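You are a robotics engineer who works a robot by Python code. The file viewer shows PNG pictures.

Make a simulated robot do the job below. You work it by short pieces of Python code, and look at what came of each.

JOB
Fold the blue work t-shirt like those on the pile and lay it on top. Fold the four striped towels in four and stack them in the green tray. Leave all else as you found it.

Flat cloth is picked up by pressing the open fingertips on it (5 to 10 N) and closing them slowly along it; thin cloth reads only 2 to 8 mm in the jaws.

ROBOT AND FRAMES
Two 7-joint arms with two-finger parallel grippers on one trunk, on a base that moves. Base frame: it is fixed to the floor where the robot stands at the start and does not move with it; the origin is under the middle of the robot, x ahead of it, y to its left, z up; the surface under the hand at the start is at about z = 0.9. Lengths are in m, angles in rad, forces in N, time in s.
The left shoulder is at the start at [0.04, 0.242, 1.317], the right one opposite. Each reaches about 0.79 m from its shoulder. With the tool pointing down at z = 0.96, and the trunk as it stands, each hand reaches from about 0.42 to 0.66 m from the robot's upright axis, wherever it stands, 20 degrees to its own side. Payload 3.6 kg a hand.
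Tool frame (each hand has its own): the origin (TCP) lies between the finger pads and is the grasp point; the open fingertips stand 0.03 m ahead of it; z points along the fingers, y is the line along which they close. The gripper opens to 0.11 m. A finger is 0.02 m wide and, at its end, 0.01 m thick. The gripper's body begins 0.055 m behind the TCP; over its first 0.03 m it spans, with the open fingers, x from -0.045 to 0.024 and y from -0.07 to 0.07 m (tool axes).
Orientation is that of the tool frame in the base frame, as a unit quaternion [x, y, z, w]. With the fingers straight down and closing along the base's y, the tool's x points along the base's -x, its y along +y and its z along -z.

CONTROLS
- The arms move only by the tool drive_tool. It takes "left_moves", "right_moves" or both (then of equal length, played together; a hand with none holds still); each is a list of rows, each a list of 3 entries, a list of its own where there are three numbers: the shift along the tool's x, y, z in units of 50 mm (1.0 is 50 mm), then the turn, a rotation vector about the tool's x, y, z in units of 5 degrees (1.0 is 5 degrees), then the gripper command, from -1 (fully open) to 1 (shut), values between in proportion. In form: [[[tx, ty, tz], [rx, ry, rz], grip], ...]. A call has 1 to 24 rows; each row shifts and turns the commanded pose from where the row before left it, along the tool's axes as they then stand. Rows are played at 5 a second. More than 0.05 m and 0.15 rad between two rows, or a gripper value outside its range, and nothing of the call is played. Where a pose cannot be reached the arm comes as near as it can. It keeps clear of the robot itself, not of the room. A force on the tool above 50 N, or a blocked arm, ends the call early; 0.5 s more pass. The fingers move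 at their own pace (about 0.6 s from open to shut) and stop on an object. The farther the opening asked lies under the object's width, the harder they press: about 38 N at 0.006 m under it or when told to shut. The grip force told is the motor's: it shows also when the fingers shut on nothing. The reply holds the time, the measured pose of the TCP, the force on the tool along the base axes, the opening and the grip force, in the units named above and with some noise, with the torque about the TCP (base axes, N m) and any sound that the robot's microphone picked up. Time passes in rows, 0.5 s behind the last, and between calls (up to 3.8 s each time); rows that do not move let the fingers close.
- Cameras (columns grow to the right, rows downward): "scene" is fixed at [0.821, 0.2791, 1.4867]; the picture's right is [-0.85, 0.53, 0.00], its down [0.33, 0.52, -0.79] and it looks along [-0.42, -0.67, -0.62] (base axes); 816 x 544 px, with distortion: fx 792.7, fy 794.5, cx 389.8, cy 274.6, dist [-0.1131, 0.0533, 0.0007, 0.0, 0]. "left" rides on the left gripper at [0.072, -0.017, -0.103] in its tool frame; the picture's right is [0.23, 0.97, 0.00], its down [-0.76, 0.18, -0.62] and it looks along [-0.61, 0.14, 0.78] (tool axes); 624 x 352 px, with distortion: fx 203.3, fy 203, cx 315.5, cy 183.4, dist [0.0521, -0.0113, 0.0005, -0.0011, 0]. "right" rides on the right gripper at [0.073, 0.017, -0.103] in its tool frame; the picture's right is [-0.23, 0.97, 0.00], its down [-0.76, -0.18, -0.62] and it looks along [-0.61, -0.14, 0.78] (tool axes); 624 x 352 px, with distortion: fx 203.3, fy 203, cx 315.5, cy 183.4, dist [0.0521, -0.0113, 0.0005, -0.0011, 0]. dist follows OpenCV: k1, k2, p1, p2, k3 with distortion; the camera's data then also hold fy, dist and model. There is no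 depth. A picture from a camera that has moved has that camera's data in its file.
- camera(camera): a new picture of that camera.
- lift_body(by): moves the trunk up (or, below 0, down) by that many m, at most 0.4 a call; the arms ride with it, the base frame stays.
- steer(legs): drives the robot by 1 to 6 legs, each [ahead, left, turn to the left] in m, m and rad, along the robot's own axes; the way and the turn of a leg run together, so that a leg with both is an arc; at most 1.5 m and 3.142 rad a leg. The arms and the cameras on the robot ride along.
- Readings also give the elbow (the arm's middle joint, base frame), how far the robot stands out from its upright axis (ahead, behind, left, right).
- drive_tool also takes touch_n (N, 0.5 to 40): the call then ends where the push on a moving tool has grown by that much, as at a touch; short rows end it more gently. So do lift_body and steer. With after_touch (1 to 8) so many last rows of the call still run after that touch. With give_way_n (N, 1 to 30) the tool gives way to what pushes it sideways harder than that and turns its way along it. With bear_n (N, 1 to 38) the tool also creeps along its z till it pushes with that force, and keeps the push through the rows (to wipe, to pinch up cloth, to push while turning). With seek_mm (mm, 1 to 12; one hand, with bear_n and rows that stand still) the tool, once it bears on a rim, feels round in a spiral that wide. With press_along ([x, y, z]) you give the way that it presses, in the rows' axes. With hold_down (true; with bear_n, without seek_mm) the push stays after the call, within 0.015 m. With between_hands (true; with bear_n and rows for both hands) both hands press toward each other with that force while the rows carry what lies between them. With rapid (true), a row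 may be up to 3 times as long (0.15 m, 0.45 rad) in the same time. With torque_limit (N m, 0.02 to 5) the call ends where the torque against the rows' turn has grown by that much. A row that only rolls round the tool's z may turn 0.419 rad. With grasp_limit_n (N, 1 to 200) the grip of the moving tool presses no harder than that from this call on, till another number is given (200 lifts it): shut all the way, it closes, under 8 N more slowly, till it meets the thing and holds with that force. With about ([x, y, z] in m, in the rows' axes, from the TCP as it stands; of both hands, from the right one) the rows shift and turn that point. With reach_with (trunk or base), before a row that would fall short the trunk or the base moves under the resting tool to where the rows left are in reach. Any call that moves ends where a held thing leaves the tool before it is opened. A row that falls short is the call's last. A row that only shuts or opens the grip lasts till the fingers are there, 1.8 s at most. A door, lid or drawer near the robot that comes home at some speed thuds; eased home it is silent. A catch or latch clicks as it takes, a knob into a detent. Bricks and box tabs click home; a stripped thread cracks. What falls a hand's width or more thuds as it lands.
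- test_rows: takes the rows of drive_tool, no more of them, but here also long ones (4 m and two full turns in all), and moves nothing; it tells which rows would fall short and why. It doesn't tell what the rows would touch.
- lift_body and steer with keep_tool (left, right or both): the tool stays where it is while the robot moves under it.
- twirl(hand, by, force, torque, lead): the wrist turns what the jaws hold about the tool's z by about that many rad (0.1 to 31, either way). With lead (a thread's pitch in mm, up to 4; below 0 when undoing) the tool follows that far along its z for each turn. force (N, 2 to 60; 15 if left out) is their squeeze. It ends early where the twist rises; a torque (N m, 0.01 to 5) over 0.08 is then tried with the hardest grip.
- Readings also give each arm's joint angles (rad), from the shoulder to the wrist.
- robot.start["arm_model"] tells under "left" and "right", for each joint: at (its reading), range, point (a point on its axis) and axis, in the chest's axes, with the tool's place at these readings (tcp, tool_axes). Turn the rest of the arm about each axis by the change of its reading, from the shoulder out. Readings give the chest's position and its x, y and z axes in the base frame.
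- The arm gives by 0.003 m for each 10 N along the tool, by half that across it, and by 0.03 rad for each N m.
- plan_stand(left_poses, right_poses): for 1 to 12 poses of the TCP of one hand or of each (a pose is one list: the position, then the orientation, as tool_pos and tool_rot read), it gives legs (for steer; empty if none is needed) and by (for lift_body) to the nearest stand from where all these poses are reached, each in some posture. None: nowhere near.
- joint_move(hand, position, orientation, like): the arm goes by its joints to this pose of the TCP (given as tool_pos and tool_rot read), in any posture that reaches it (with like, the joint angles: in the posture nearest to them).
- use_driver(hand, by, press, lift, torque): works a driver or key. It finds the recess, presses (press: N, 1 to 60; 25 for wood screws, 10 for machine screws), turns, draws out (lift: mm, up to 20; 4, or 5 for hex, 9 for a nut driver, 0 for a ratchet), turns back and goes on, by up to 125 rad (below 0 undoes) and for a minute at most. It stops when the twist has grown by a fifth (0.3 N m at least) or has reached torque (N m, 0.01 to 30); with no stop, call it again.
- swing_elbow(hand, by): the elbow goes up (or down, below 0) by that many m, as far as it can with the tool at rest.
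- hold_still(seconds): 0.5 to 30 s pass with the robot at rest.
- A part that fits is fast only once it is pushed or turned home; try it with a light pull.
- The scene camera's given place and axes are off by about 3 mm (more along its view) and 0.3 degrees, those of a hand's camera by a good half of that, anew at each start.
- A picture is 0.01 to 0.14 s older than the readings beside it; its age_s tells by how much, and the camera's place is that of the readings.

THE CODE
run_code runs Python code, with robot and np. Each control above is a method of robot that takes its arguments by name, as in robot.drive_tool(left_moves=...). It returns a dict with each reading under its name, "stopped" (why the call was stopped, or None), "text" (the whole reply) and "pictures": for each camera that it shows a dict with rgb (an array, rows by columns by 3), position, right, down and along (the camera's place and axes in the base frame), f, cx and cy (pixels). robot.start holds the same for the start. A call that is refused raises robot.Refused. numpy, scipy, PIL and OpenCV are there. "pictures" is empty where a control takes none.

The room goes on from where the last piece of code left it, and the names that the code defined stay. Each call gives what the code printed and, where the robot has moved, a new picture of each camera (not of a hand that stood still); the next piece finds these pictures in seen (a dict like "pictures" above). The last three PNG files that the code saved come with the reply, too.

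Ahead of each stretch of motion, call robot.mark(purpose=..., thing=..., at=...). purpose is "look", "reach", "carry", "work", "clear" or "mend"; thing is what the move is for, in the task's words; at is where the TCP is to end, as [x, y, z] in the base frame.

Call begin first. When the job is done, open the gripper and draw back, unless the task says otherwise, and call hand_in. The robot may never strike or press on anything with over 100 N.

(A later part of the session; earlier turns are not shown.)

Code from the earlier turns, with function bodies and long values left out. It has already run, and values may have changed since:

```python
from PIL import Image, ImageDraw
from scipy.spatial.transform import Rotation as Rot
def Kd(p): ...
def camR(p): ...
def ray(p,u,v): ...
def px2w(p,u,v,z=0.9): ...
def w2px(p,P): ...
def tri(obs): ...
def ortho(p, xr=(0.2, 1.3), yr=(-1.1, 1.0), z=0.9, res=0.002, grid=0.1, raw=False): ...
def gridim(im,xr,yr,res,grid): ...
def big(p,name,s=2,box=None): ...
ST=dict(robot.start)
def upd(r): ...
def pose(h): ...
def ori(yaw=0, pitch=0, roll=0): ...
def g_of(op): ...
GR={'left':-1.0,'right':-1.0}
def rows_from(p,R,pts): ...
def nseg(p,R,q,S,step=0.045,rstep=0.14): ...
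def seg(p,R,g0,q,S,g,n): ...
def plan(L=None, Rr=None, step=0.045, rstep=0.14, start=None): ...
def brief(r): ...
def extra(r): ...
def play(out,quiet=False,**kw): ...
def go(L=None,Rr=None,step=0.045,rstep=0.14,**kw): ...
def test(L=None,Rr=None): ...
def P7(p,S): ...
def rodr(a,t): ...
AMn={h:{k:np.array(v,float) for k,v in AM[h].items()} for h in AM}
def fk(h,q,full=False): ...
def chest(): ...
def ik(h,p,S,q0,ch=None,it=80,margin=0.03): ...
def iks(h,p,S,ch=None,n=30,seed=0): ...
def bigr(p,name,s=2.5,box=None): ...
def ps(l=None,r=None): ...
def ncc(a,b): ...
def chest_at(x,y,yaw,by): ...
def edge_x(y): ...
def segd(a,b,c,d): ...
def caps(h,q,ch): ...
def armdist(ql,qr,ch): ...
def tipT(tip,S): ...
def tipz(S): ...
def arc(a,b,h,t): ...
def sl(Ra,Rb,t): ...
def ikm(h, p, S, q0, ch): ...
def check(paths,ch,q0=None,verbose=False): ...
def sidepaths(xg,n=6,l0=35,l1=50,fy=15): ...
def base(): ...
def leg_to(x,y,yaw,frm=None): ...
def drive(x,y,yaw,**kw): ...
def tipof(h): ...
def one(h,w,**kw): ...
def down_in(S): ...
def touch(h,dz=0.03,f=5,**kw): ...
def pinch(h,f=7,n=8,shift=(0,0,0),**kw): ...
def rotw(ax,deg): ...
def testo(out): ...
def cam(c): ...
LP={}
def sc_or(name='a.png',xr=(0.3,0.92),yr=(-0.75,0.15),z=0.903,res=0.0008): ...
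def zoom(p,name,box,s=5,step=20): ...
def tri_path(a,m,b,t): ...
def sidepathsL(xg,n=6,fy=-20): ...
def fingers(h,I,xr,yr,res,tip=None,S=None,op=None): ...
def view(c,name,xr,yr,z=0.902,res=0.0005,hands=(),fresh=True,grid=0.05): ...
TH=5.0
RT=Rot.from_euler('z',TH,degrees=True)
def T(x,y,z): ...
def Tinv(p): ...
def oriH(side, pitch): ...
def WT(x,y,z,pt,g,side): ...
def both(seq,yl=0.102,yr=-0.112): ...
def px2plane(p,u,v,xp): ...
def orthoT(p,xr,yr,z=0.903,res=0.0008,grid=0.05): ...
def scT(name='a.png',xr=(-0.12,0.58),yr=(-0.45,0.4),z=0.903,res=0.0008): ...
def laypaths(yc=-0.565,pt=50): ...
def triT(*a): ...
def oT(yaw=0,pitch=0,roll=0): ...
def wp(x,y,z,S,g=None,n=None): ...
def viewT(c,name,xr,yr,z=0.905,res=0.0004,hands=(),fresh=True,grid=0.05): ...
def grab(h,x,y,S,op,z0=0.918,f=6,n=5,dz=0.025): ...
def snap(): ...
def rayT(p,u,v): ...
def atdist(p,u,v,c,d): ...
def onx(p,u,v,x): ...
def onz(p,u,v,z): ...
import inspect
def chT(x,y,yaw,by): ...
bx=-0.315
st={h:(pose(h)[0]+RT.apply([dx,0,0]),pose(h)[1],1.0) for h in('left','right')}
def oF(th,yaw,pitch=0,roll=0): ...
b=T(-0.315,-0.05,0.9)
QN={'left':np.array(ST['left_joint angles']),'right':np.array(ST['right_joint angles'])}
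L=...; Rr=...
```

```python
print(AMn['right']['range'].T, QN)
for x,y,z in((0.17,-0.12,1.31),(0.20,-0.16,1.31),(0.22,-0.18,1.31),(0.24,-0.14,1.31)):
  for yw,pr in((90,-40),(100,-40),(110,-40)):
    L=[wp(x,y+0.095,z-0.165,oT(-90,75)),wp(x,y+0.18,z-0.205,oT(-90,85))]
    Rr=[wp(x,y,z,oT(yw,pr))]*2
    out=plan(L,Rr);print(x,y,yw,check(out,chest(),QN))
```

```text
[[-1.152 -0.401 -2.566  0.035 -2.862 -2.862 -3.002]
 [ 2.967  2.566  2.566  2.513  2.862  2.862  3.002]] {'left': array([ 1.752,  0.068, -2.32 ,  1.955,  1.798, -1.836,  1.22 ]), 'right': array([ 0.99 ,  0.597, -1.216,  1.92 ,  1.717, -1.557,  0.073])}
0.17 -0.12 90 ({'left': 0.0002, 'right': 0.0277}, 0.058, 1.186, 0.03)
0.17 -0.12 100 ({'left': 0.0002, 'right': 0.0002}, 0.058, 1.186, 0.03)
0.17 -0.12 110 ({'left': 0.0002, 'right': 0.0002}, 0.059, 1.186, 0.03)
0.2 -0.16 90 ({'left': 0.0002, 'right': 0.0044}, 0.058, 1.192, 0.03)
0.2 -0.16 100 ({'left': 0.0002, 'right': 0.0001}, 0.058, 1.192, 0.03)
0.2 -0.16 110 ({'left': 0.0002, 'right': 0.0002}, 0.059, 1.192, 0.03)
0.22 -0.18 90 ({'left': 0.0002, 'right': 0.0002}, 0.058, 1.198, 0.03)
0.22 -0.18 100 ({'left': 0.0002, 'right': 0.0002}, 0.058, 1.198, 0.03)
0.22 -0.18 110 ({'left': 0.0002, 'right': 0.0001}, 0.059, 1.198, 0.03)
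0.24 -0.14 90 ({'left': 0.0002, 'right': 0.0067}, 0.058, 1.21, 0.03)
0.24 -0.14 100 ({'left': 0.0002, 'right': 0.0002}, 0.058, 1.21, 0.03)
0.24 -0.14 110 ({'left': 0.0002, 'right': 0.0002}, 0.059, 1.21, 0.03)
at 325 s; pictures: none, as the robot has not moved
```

```python
x,y,z=0.20,-0.15,1.315
L=[wp(x-0.018,y+0.09,z-0.168,oT(-80,70)),wp(x-0.018,y+0.09,z-0.168,oT(-80,72),g_of(0.035),2),wp(x-0.035,y+0.185,z-0.215,oT(-80,85),None,4)]
Rr=[wp(x,y,z,oT(102,-40))]*3
t=test(L,Rr)
if 'every row' in t['text']:
    robot.mark(purpose='mend',thing='green towel',at=[float(v) for v in L[-1][0]])
    r=go(L,Rr)
    snap()
    zoom(LP['scene'],'a.png',(150,0,510,380),3)
    zoom(LP['left'],'b.png',(160,0,480,220),4)
```

```text
every row is in reach
  | left joints allow a turn about the tool's z of: [2.269, -4.538] | right joints allow a turn about the tool's z of: [3.316, -3.491]
t=329.1 stopped=None
 left p=[ 0.506 -0.226  1.102] F=[-0.1  0.2 -0.7] open=0.0351 gf=0.0
 right p=[ 0.561 -0.418  1.338] F=[-0.3  0.2 -0.7] open=0.0020 gf=37.8
at 331 s; pictures: scene, right, left, a.png, b.png
```

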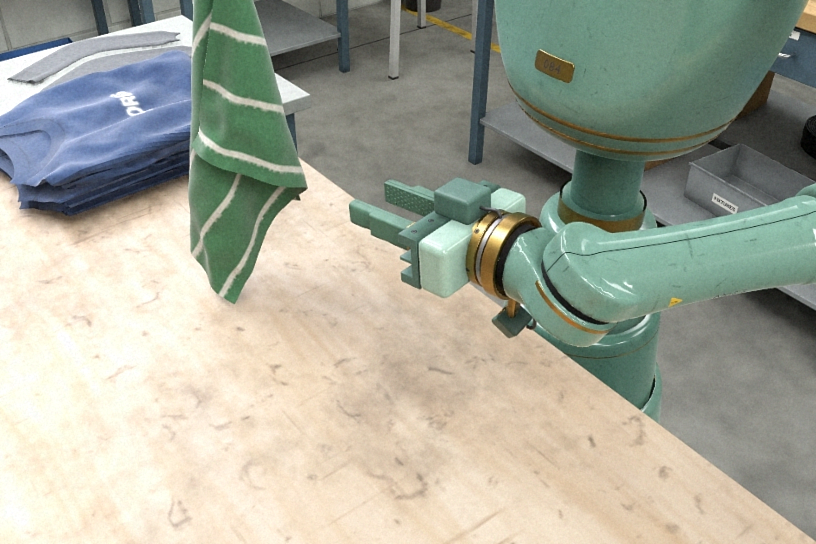

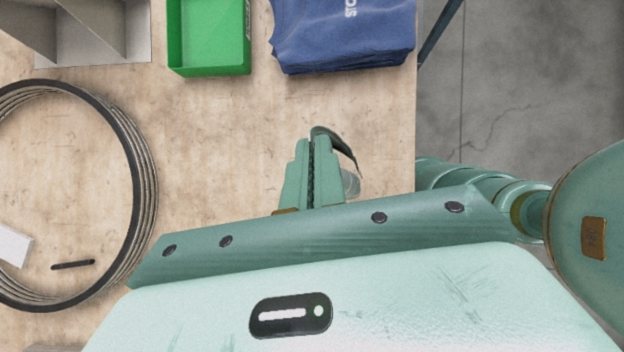

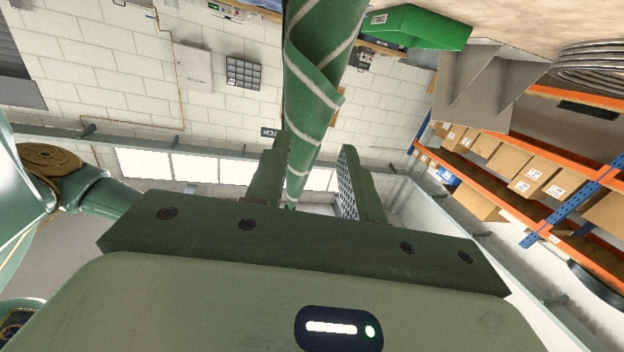

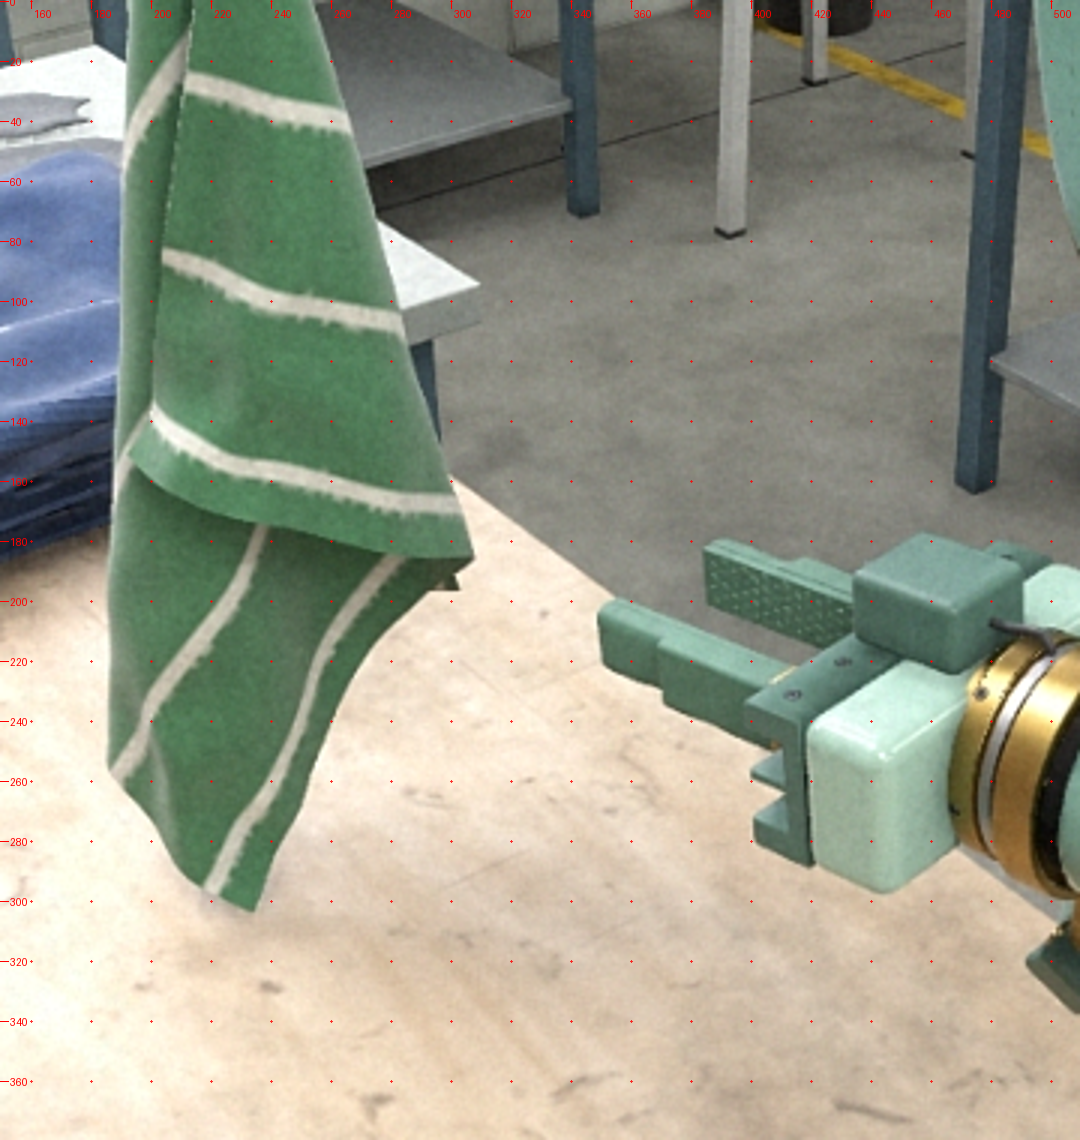

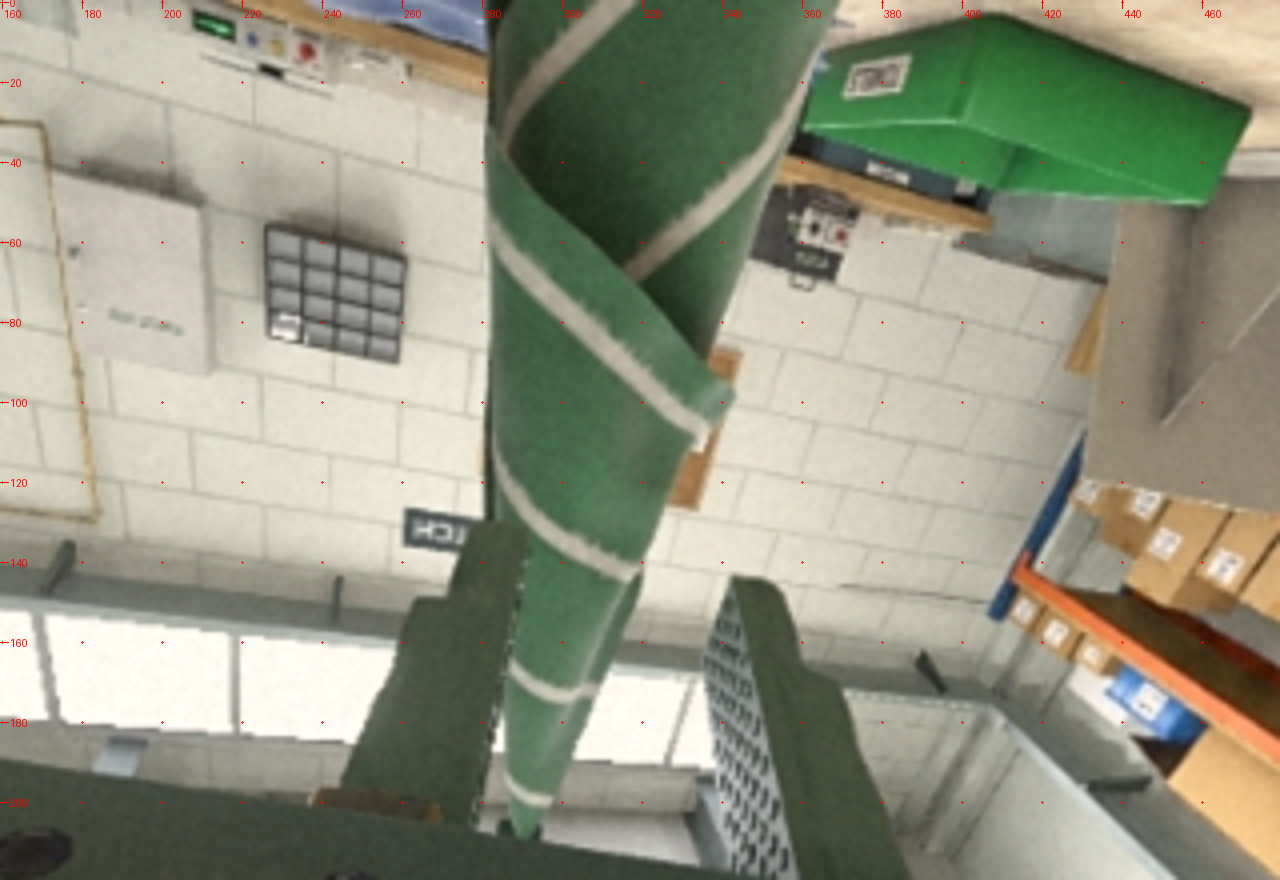

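```python
S_,Lc=LP['scene'],LP['left']
A=triT((S_,192,150),(Lc,343,98))
s1=triT((S_,200,135),(Lc,335,110))
s2=triT((S_,204,84),(Lc,319,143))
s3=triT((S_,212,26),(Lc,308,172))
f=triT((S_,300,186),(Lc,282,33))
# epipolar matches along the lower edge AD
def epi(p1,uv,p2,pl):
    best=None
    pl=np.array(pl,float)
    for i in range(len(pl)-1):
        for t in np.linspace(0,1,30):
            q=pl[i]*(1-t)+pl[i+1]*t
            X,e=tri([(p1,*uv),(p2,*q)])
            if best is None or np.sum(e)<best[0]: best=(np.sum(e),Tinv(X),q)
    return best
edgeL=[(343,98),(333,86),(317,69),(300,53),(287,41),(281,31)]
for uv in[(200,160),(215,168),(235,174),(260,181),(285,185)]:
    print(uv,epi(S_,uv,Lc,edgeL))
print(Tinv(tipof('right')),Tinv(tipof('left')))
```

```text
[ 0.247 -0.153  1.091] [1.1 0.8]
[ 0.238 -0.147  1.108] [1.9 1.3]
[ 0.226 -0.142  1.164] [3.6 2.2]
[ 0.215 -0.135  1.22 ] [0.9 0.5]
[ 0.144 -0.111  1.032] [3.8 4. ]
(200, 160) (np.float64(6.377762784069851), array([ 0.244, -0.139,  1.087]), array([343.,  98.]))
(215, 168) (np.float64(6.7265222526370705), array([ 0.237, -0.12 ,  1.083]), array([343.,  98.]))
(235, 174) (np.float64(3.428963670384099), array([ 0.227, -0.098,  1.081]), array([343.,  98.]))
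(260, 181) (np.float64(0.085809554169708), array([ 0.212, -0.078,  1.075]), array([339.207,  93.448]))
(285, 185) (np.float64(0.0782750135623409), array([ 0.182, -0.081,  1.058]), array([318.103,  70.172]))
[ 0.201 -0.15   1.315] [0.165 0.036 1.099]
at 331 s; pictures: none, as the robot has not moved
```

```python
QN={'left':np.array(ST['left_joint angles']),'right':np.array(ST['right_joint angles'])}
Rr=[wp(0.20+0.01*k/4,-0.15+0.06*k/4,1.315,oT(102+40*k,-40)) for k in range(1,5)]
L=[wp(0.165,0.036,1.099,oT(-80-10*k/4,85),g_of(0.04)) for k in range(1,5)]
out=plan(L,Rr);print(len(out['right']),check(out,chest(),QN));test(L,Rr)
# and the way back
Rb=Rr+[wp(0.21,-0.10,1.30,oT(200,-20)),wp(0.21,-0.11,1.28,oT(140,0)),wp(0.21,-0.11,1.26,oT(90,15))]
test(None,Rb)
```

```text
21 ({'left': 0.0002, 'right': 0.0002}, 0.218, 1.163, 0.03)
every row is in reach
every row is in reach
at 332 s; pictures: scene
```

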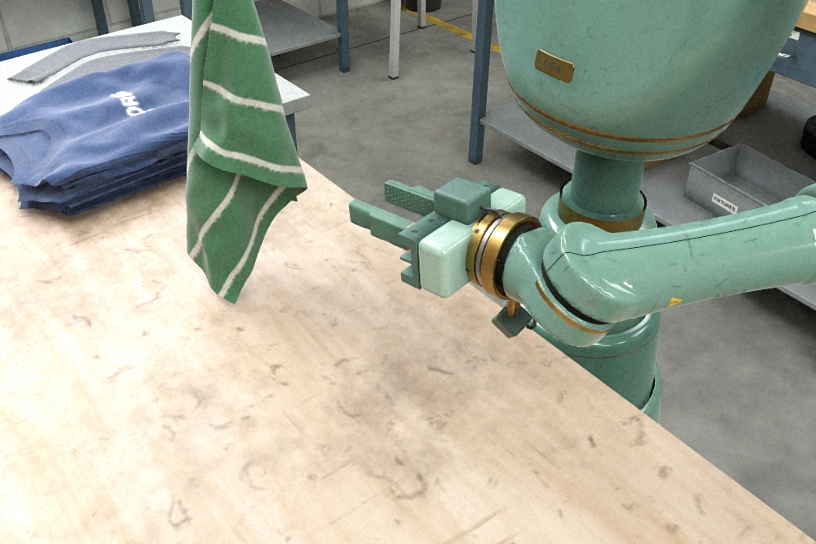

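```python
snap()
for h in ['left','right']:
    print(h, Tinv(tipof(h)).round(3), ST[h+'_opening'], ST[h+'_grip_force'], ST[h+'_joint angles'])
print(ST['clock'], GR)
r=robot.camera(camera='scene');print(r['text'][:900])
Image.fromarray(LP['scene']['rgb']).save('a.png')
```

```text
left [0.165 0.036 1.099] 0.0351 0.0 [0.525, 0.646, -0.719, 1.438, 2.609, -1.089, -1.311]
right [ 0.201 -0.15   1.315] 0.002 37.8 [2.047, -0.08, -1.97, 1.07, 2.686, -2.527, 0.183]
329.1 {'left': np.float64(0.36363636363636354), 'right': np.float64(1.0)}
taken
at 332 s; pictures: a.png
```

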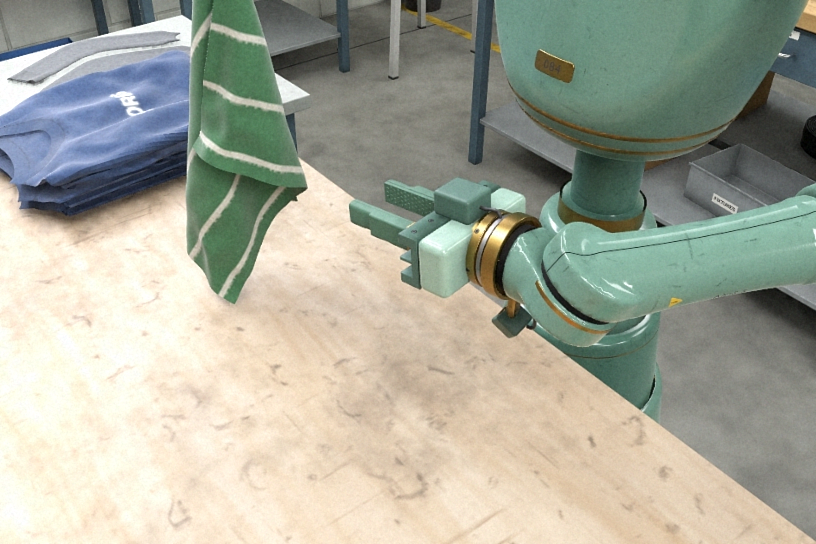

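```python
Rr=[wp(0.20+0.01*k/4,-0.15+0.06*k/4,1.315,oT(102+40*k,-40)) for k in range(1,5)]
L=[wp(0.165,0.036,1.099,oT(-80-10*k/4,85),g_of(0.04)) for k in range(1,5)]
robot.mark(purpose='work',thing='green towel',at=[float(v) for v in Rr[-1][0]])
r=go(L,Rr,rstep=0.145)
snap()
zoom(LP['scene'],'a.png',(150,0,450,360),3)
zoom(LP['left'],'b.png',(200,0,440,220),4)
```

```text
| left joints allow a turn about the tool's z of: [2.618, -4.363] | right joints allow a turn about the tool's z of: [6.283, -0.524]
t=337.0 stopped=None
 left p=[ 0.512 -0.226  1.101] F=[-0.1  0.3 -0.6] open=0.0412 gf=0.1
 right p=[ 0.568 -0.396  1.339] F=[0.1 0.4 0.1] open=0.0020 gf=37.5
at 339 s; pictures: scene, right, left, a.png, b.png
```

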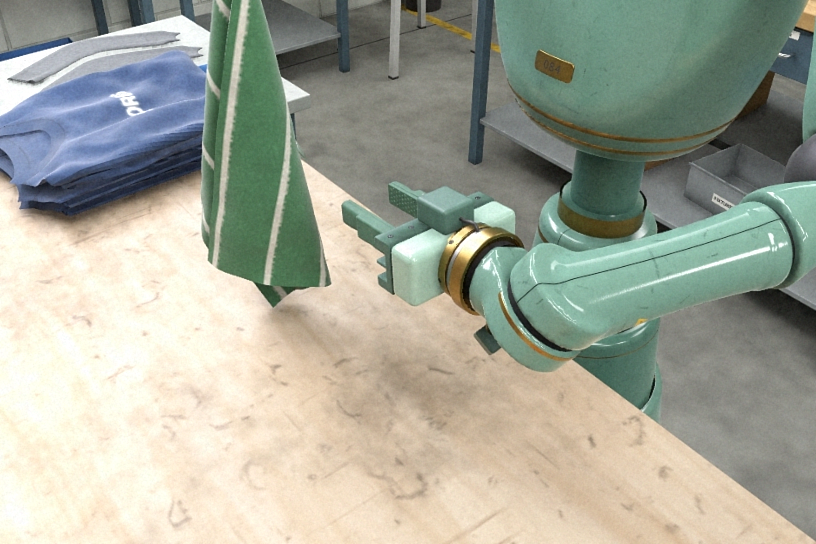

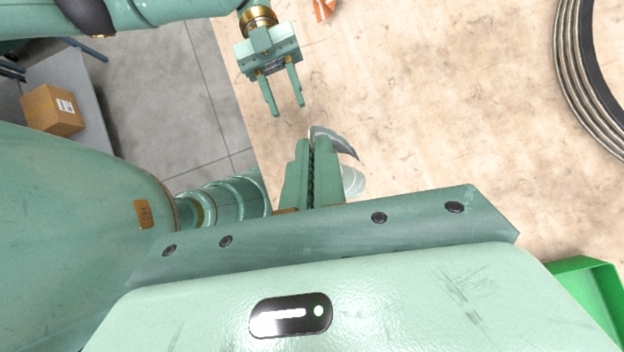

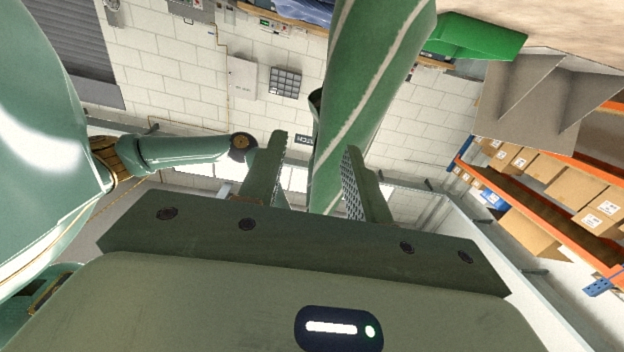

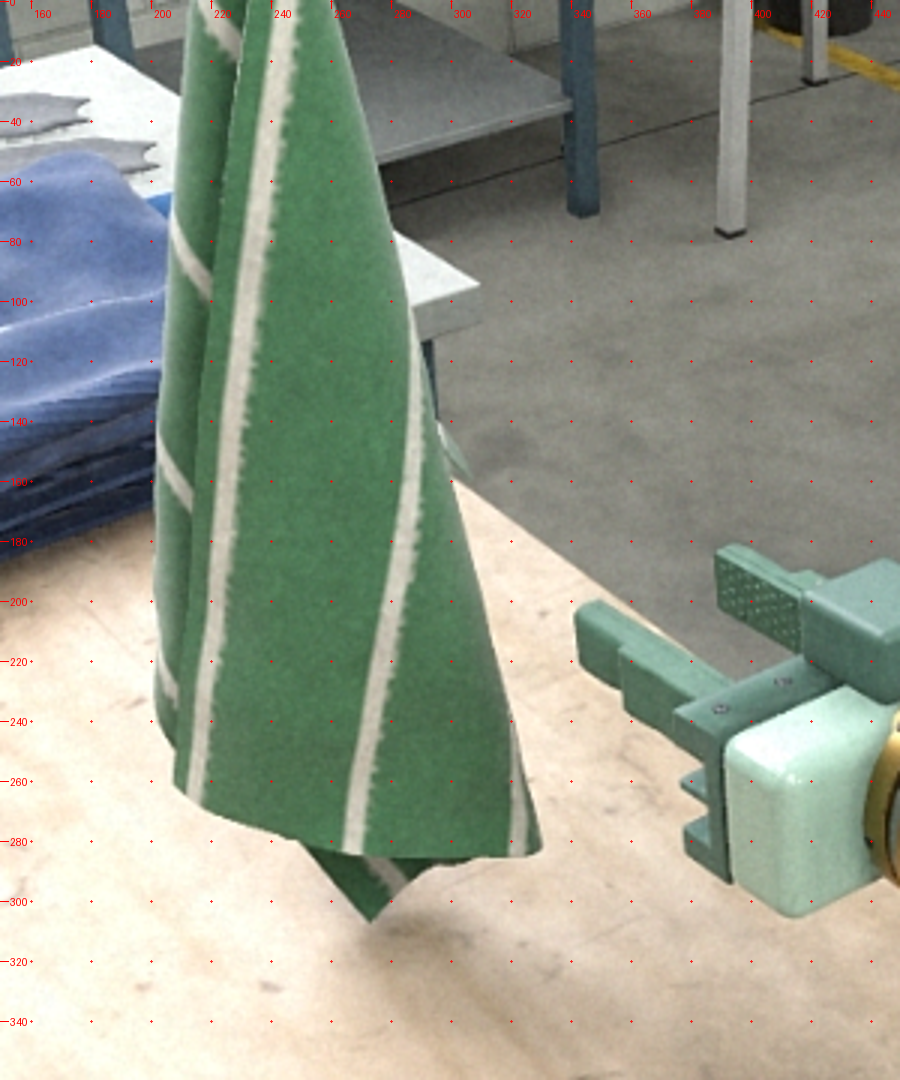

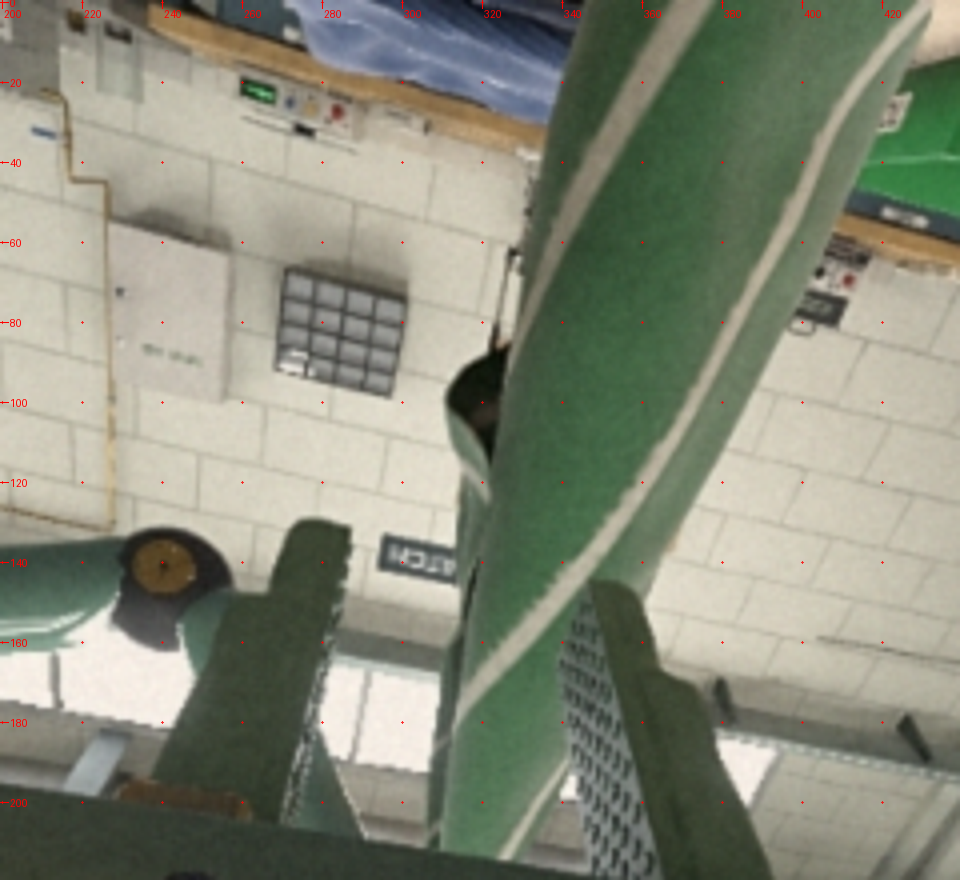

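```python
S1,L1=S_,Lc
S2,L2_,R2_=LP['scene'],LP['left'],LP['right']
Rz=Rot.from_euler('z',160,degrees=True);c0=T(0.201,-0.15,1.315);c1=tipof('right')
def moved(p,Rz,c0,c1):
    q=dict(p);q['position']=c1+Rz.apply(np.array(p['position'])-c0)
    for k in('right','down','along'):q[k]=Rz.apply(p[k])
    return q
S1m,L1m=moved(S1,Rz,c0,c1),moved(L1,Rz,c0,c1)
for nm,X in dict(A=A,s1=s1,s2=s2,s3=s3,e1=T(0.227,-0.098,1.081),e2=T(0.212,-0.078,1.075),e3=T(0.182,-0.081,1.058),f=f).items():
    Y=c1+Rz.apply(X-c0);print(nm,Tinv(Y).round(3),np.round(w2px(S2,Y),0),np.round(w2px(L2_,Y),0))
print('A by two scene views');triT((S1m,192,150),(S2,307,160))
print('D');triT((S1m,234,303),(S2,273,307))
print('C');triT((S1m,302,196),(S2,209,260))
print(Tinv(S1m['position']),Tinv(L1m['position']),Tinv(L2_['position']))
zoom(S2,'a.png',(270,100,330,190),10,10)
zoom(L2_,'b.png',(295,70,345,150),12,10)
zoom(S1,'c.png',(175,90,245,190),10,10)
```

```text
A [ 0.167 -0.071  1.091] [[301. 156.]] [[316. 106.]]
s1 [ 0.173 -0.08   1.109] [[289. 139.]] [[317. 120.]]
s2 [ 0.183 -0.089  1.164] [[272.  87.]] [[315. 158.]]
s3 [ 0.191 -0.1    1.22 ] [[253.  30.]] [[311. 186.]]
e1 [ 0.167 -0.13   1.081] [[272. 142.]] [[316.  89.]]
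e2 [ 0.174 -0.154  1.075] [[256. 141.]] [[322.  82.]]
e3 [ 0.203 -0.161  1.058] [[230. 160.]] [[344.  74.]]
f [ 0.249 -0.146  1.033] [[202. 201.]] [[384.  62.]]
A by two scene views
[ 0.165 -0.067  1.088] [3. 3.]
D
[ 0.189 -0.094  0.886] [12.5 12.7]
C
[ 0.273 -0.113  0.987] [7.3 8.1]
[-0.324 -0.631  1.487] [ 0.172 -0.417  1.039] [0.149 0.175 1.038]
at 339 s; pictures: a.png, b.png, c.png
```

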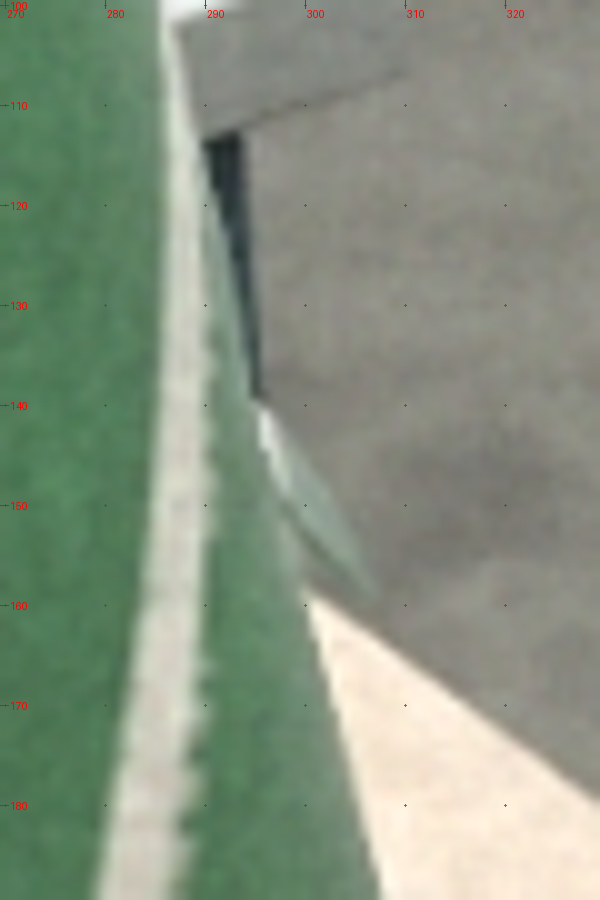

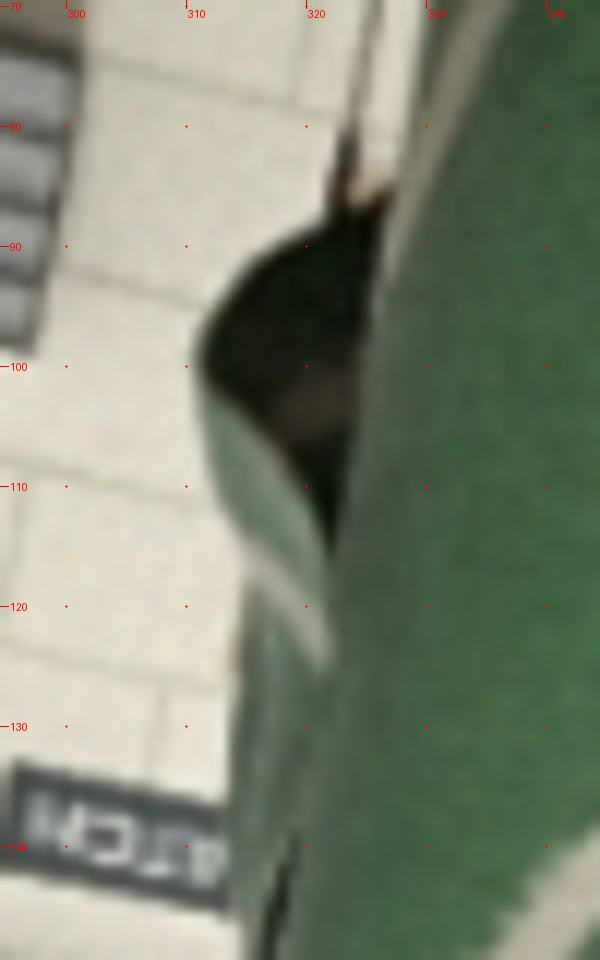

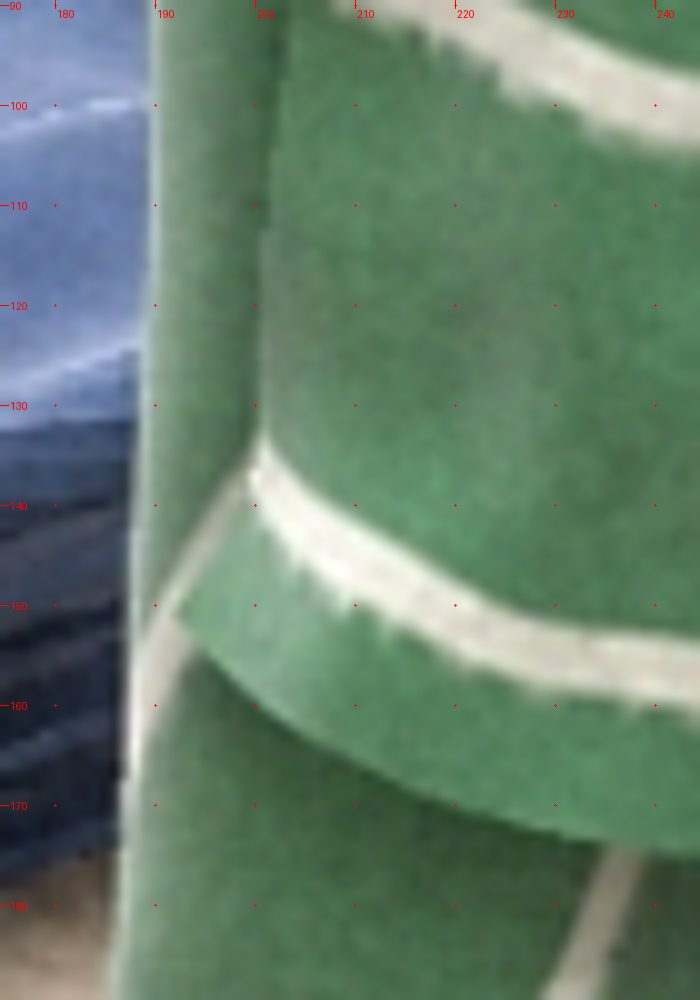

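```python
for uv in[(322,118),(321,112),(318,106)]: triT((S2,307,160),(L2_,*uv))
print('s1');triT((S2,295,140),(L2_,322,124))
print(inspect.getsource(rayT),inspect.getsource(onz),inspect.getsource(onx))
def sil(p,pl,z):
    # line in the plane of height z that the silhouette polyline spans (two nearest rays)
    out=[]
    for uv in pl:
        X=px2w(p,*uv,z);out.append(Tinv(X)[:2].round(3))
    return out
print('scene sil',sil(S2,[(289,110),(294,135),(300,160),(305,185),(311,205)],1.10))
print('left sil',sil(L2_,[(325,95),(323,110),(321,125),(319,140),(316,160)],1.10))
print('scene1 sil',sil(S1m,[(188,120),(188,140),(187,160),(186,180)],1.10))
print('left1 sil',sil(L1m,[(337,85),(342,70),(330,100)],1.10))
print('scene left sil',sil(S2,[(204,130),(203,160),(202,190)],1.10))
print('left right sil',sil(L2_,[(385,100),(375,120),(363,142)],1.10))
```

```text
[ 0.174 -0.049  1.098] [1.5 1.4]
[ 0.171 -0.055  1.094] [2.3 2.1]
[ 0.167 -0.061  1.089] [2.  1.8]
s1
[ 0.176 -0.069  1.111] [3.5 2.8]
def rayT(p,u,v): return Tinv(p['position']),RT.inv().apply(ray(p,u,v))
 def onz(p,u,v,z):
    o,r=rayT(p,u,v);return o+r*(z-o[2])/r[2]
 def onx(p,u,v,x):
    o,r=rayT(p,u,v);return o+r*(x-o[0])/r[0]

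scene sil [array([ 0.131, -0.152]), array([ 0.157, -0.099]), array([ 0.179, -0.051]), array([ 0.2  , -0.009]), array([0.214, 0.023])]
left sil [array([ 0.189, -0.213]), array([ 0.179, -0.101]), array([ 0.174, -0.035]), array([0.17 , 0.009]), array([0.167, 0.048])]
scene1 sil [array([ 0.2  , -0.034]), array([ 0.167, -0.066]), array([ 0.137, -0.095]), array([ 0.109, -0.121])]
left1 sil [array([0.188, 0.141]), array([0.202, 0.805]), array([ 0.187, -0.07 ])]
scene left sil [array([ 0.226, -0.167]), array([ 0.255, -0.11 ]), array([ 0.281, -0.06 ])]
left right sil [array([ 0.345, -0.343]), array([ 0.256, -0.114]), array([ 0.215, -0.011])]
at 339 s; pictures: none, as the robot has not moved
```

```python
SL=oT(-110,85)
L=[wp(0.176,-0.018,1.101,SL,g_of(0.03))]
test(L)
robot.mark(purpose='reach',thing='green towel corner',at=[float(v) for v in wp(0.156,-0.074,1.099,SL)[0]])
r=go(L)
snap()
zoom(LP['scene'],'a.png',(260,100,380,220),8,10)
zoom(LP['left'],'b.png',(260,60,380,190),8,10)
```

```text
every row is in reach
  | left joints allow a turn about the tool's z of: [2.094, -4.014]
t=341.4 stopped=None
 left p=[ 0.538 -0.279  1.104] F=[ 0.2  0.  -0.4] open=0.0301 gf=0.0
 right p=[ 0.569 -0.396  1.338] F=[ 0.5 -0.1 -0.1] open=0.0020 gf=38.4
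at 343 s; pictures: scene, left, a.png, b.png
```

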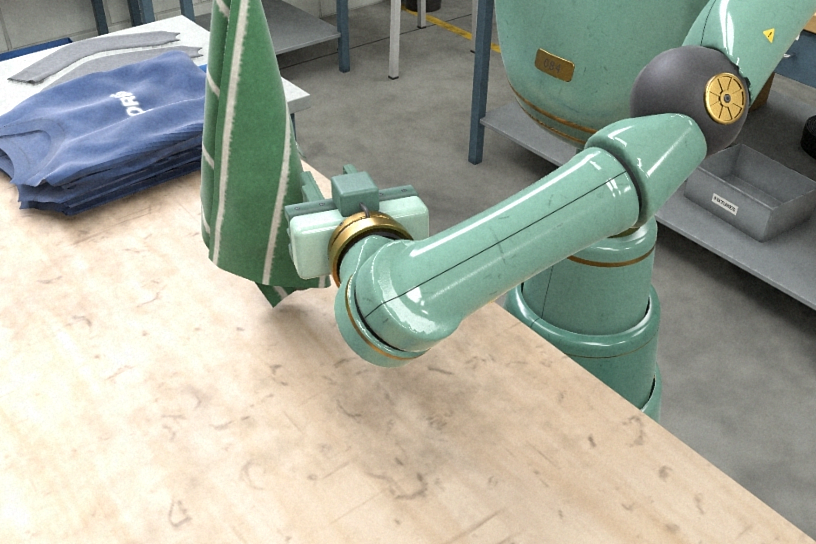

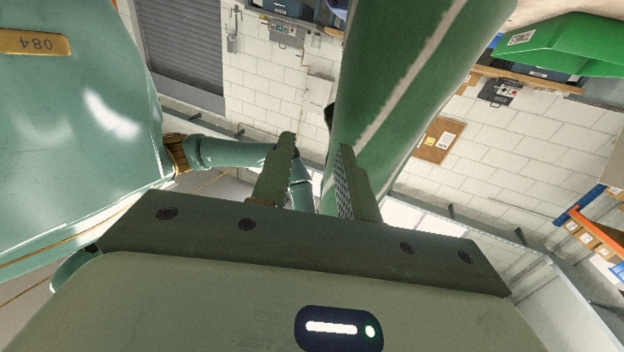

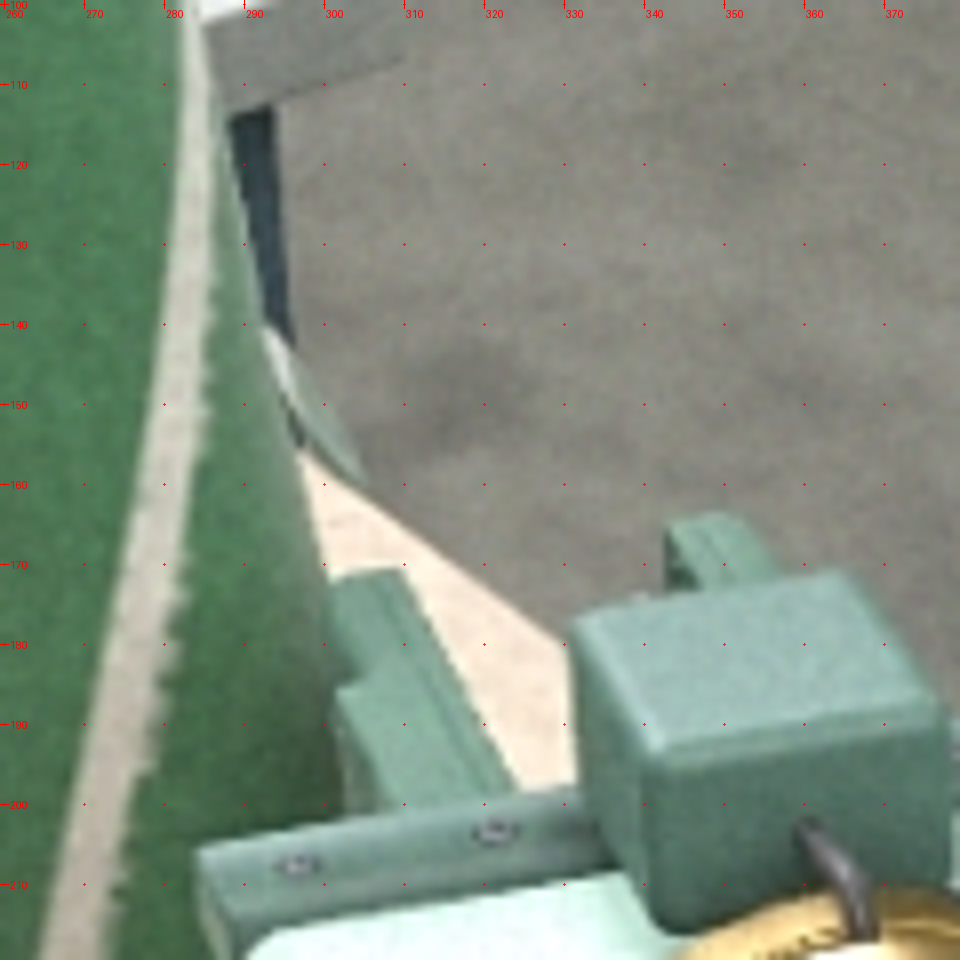

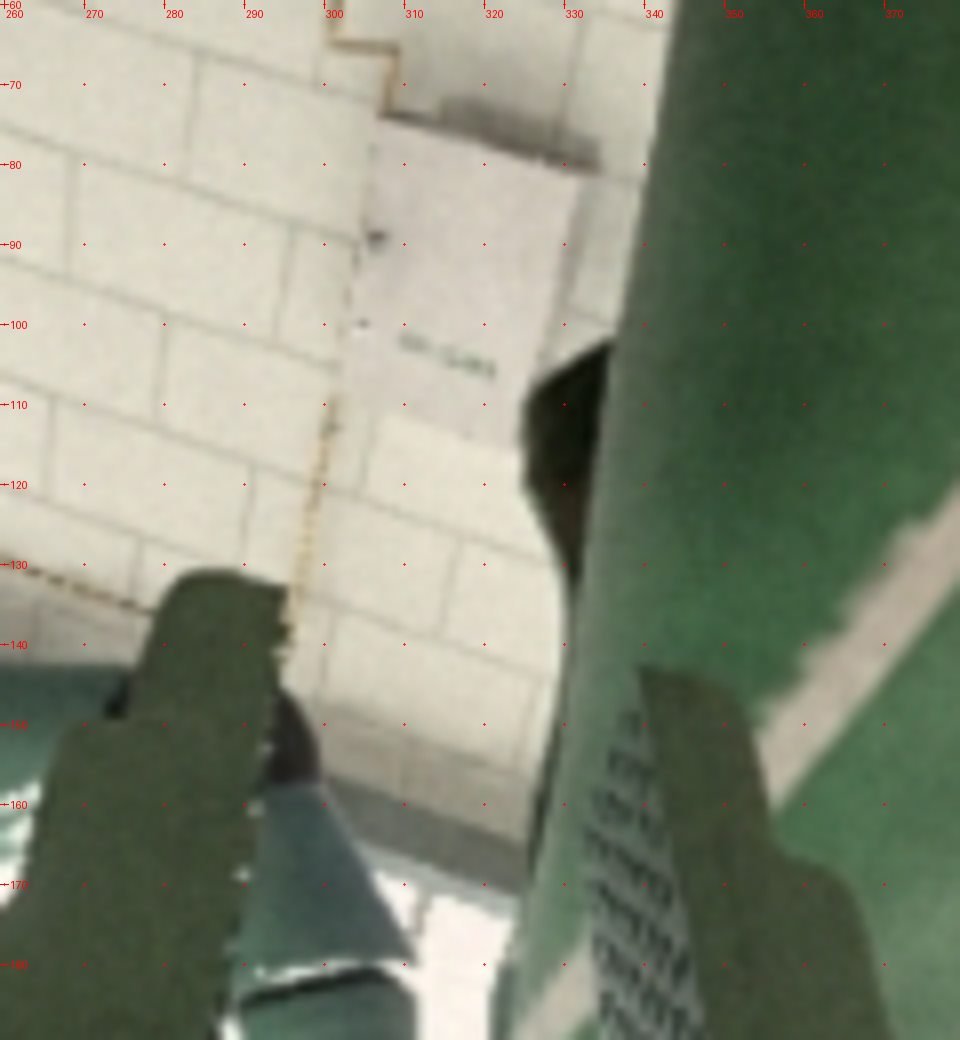

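```python
S3,L3=LP['scene'],LP['left']
def rel(h,X):
    return pose(h)[1].inv().apply(X-tipof(h)).round(4)
for uv in[(325,120),(325,114),(325.5,109),(330,130)]:
    X=triT((S3,305,160),(L3,*uv));print('  rel',rel('left',X))
X=triT((S3,293,141),(L3,330,138));print('  s1 rel',rel('left',X))
for uv in[(322,118),(318,106),(311,100)]:
  for uv2 in [(325,120),(325.5,109)]:
    print(uv,uv2,end=' ');triT((L2_,*uv),(L3,*uv2),(S3,305,160))
# check of the hand's place in the scene picture
S=pose('left')[1]
print([np.round(w2px(S3,tipof('left')+S.apply([-0.01,y,0])),1) for y in(0.015,0.025,-0.015,-0.025)])
```

```text
[ 0.168 -0.062  1.091] [0.7 0.7]
  rel [0.007 0.007 0.045]
[ 0.165 -0.067  1.087] [0.9 1. ]
  rel [0.01  0.006 0.051]
[ 0.163 -0.072  1.084] [1.4 1.5]
  rel [0.013 0.006 0.056]
[ 0.175 -0.054  1.096] [2.4 2.7]
  rel [0.003 0.011 0.034]
[ 0.174 -0.073  1.109] [1.3 1.3]
  s1 rel [-0.012  0.017  0.051]
(322, 118) (325, 120) [ 0.172 -0.055  1.094] [4.9 6.9 1.8]
(322, 118) (325.5, 109) [ 0.171 -0.057  1.091] [ 8.7 13.2  3.2]
(318, 106) (325, 120) [ 0.168 -0.063  1.09 ] [1.5 0.9 1.3]
(318, 106) (325.5, 109) [ 0.166 -0.066  1.087] [3.5 5.  2.2]
(311, 100) (325, 120) [ 0.164 -0.068  1.088] [4.5 5.9 1. ]
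(311, 100) (325.5, 109) [ 0.162 -0.073  1.085] [1.9 2.6 0.7]
[array([[304.7, 164.2]]), array([[294.3, 165.8]]), array([[335.8, 159.5]]), array([[346., 158.]])]
at 343 s; pictures: none, as the robot has not moved
```

```python
for uv in[(325,120),(325,114)]:
    X=triT((S3,300,153),(L3,*uv));print('  rel',rel('left',X))
X=triT((S3,288,134),(L3,330,138));print('  s1 rel',rel('left',X))
p,S=pose('left')
r=go([(p+S.apply([0.004,0.003,0.03]),S,None,2),(p+S.apply([0.003,0.004,0.072]),S,None,4)])
snap()
zoom(LP['scene'],'a.png',(240,90,360,210),8,10)
zoom(LP['left'],'b.png',(260,70,380,200),8,10)
```

```text
[ 0.166 -0.073  1.094] [0.1 0. ]
  rel [0.003 0.009 0.055]
[ 0.163 -0.079  1.09 ] [0.3 0.3]
  rel [0.006 0.009 0.062]
[ 0.173 -0.083  1.113] [0.7 0.7]
  s1 rel [-0.016  0.019  0.061]
  | left joints allow a turn about the tool's z of: [2.094, -4.189]
t=344.9 stopped=None
 left p=[ 0.523 -0.348  1.095] F=[ 0.   0.3 -0.7] open=0.0301 gf=0.1
 right p=[ 0.569 -0.395  1.338] F=[0.3 0.1 0.1] open=0.0020 gf=37.8
at 346 s; pictures: scene, left, a.png, b.png
```

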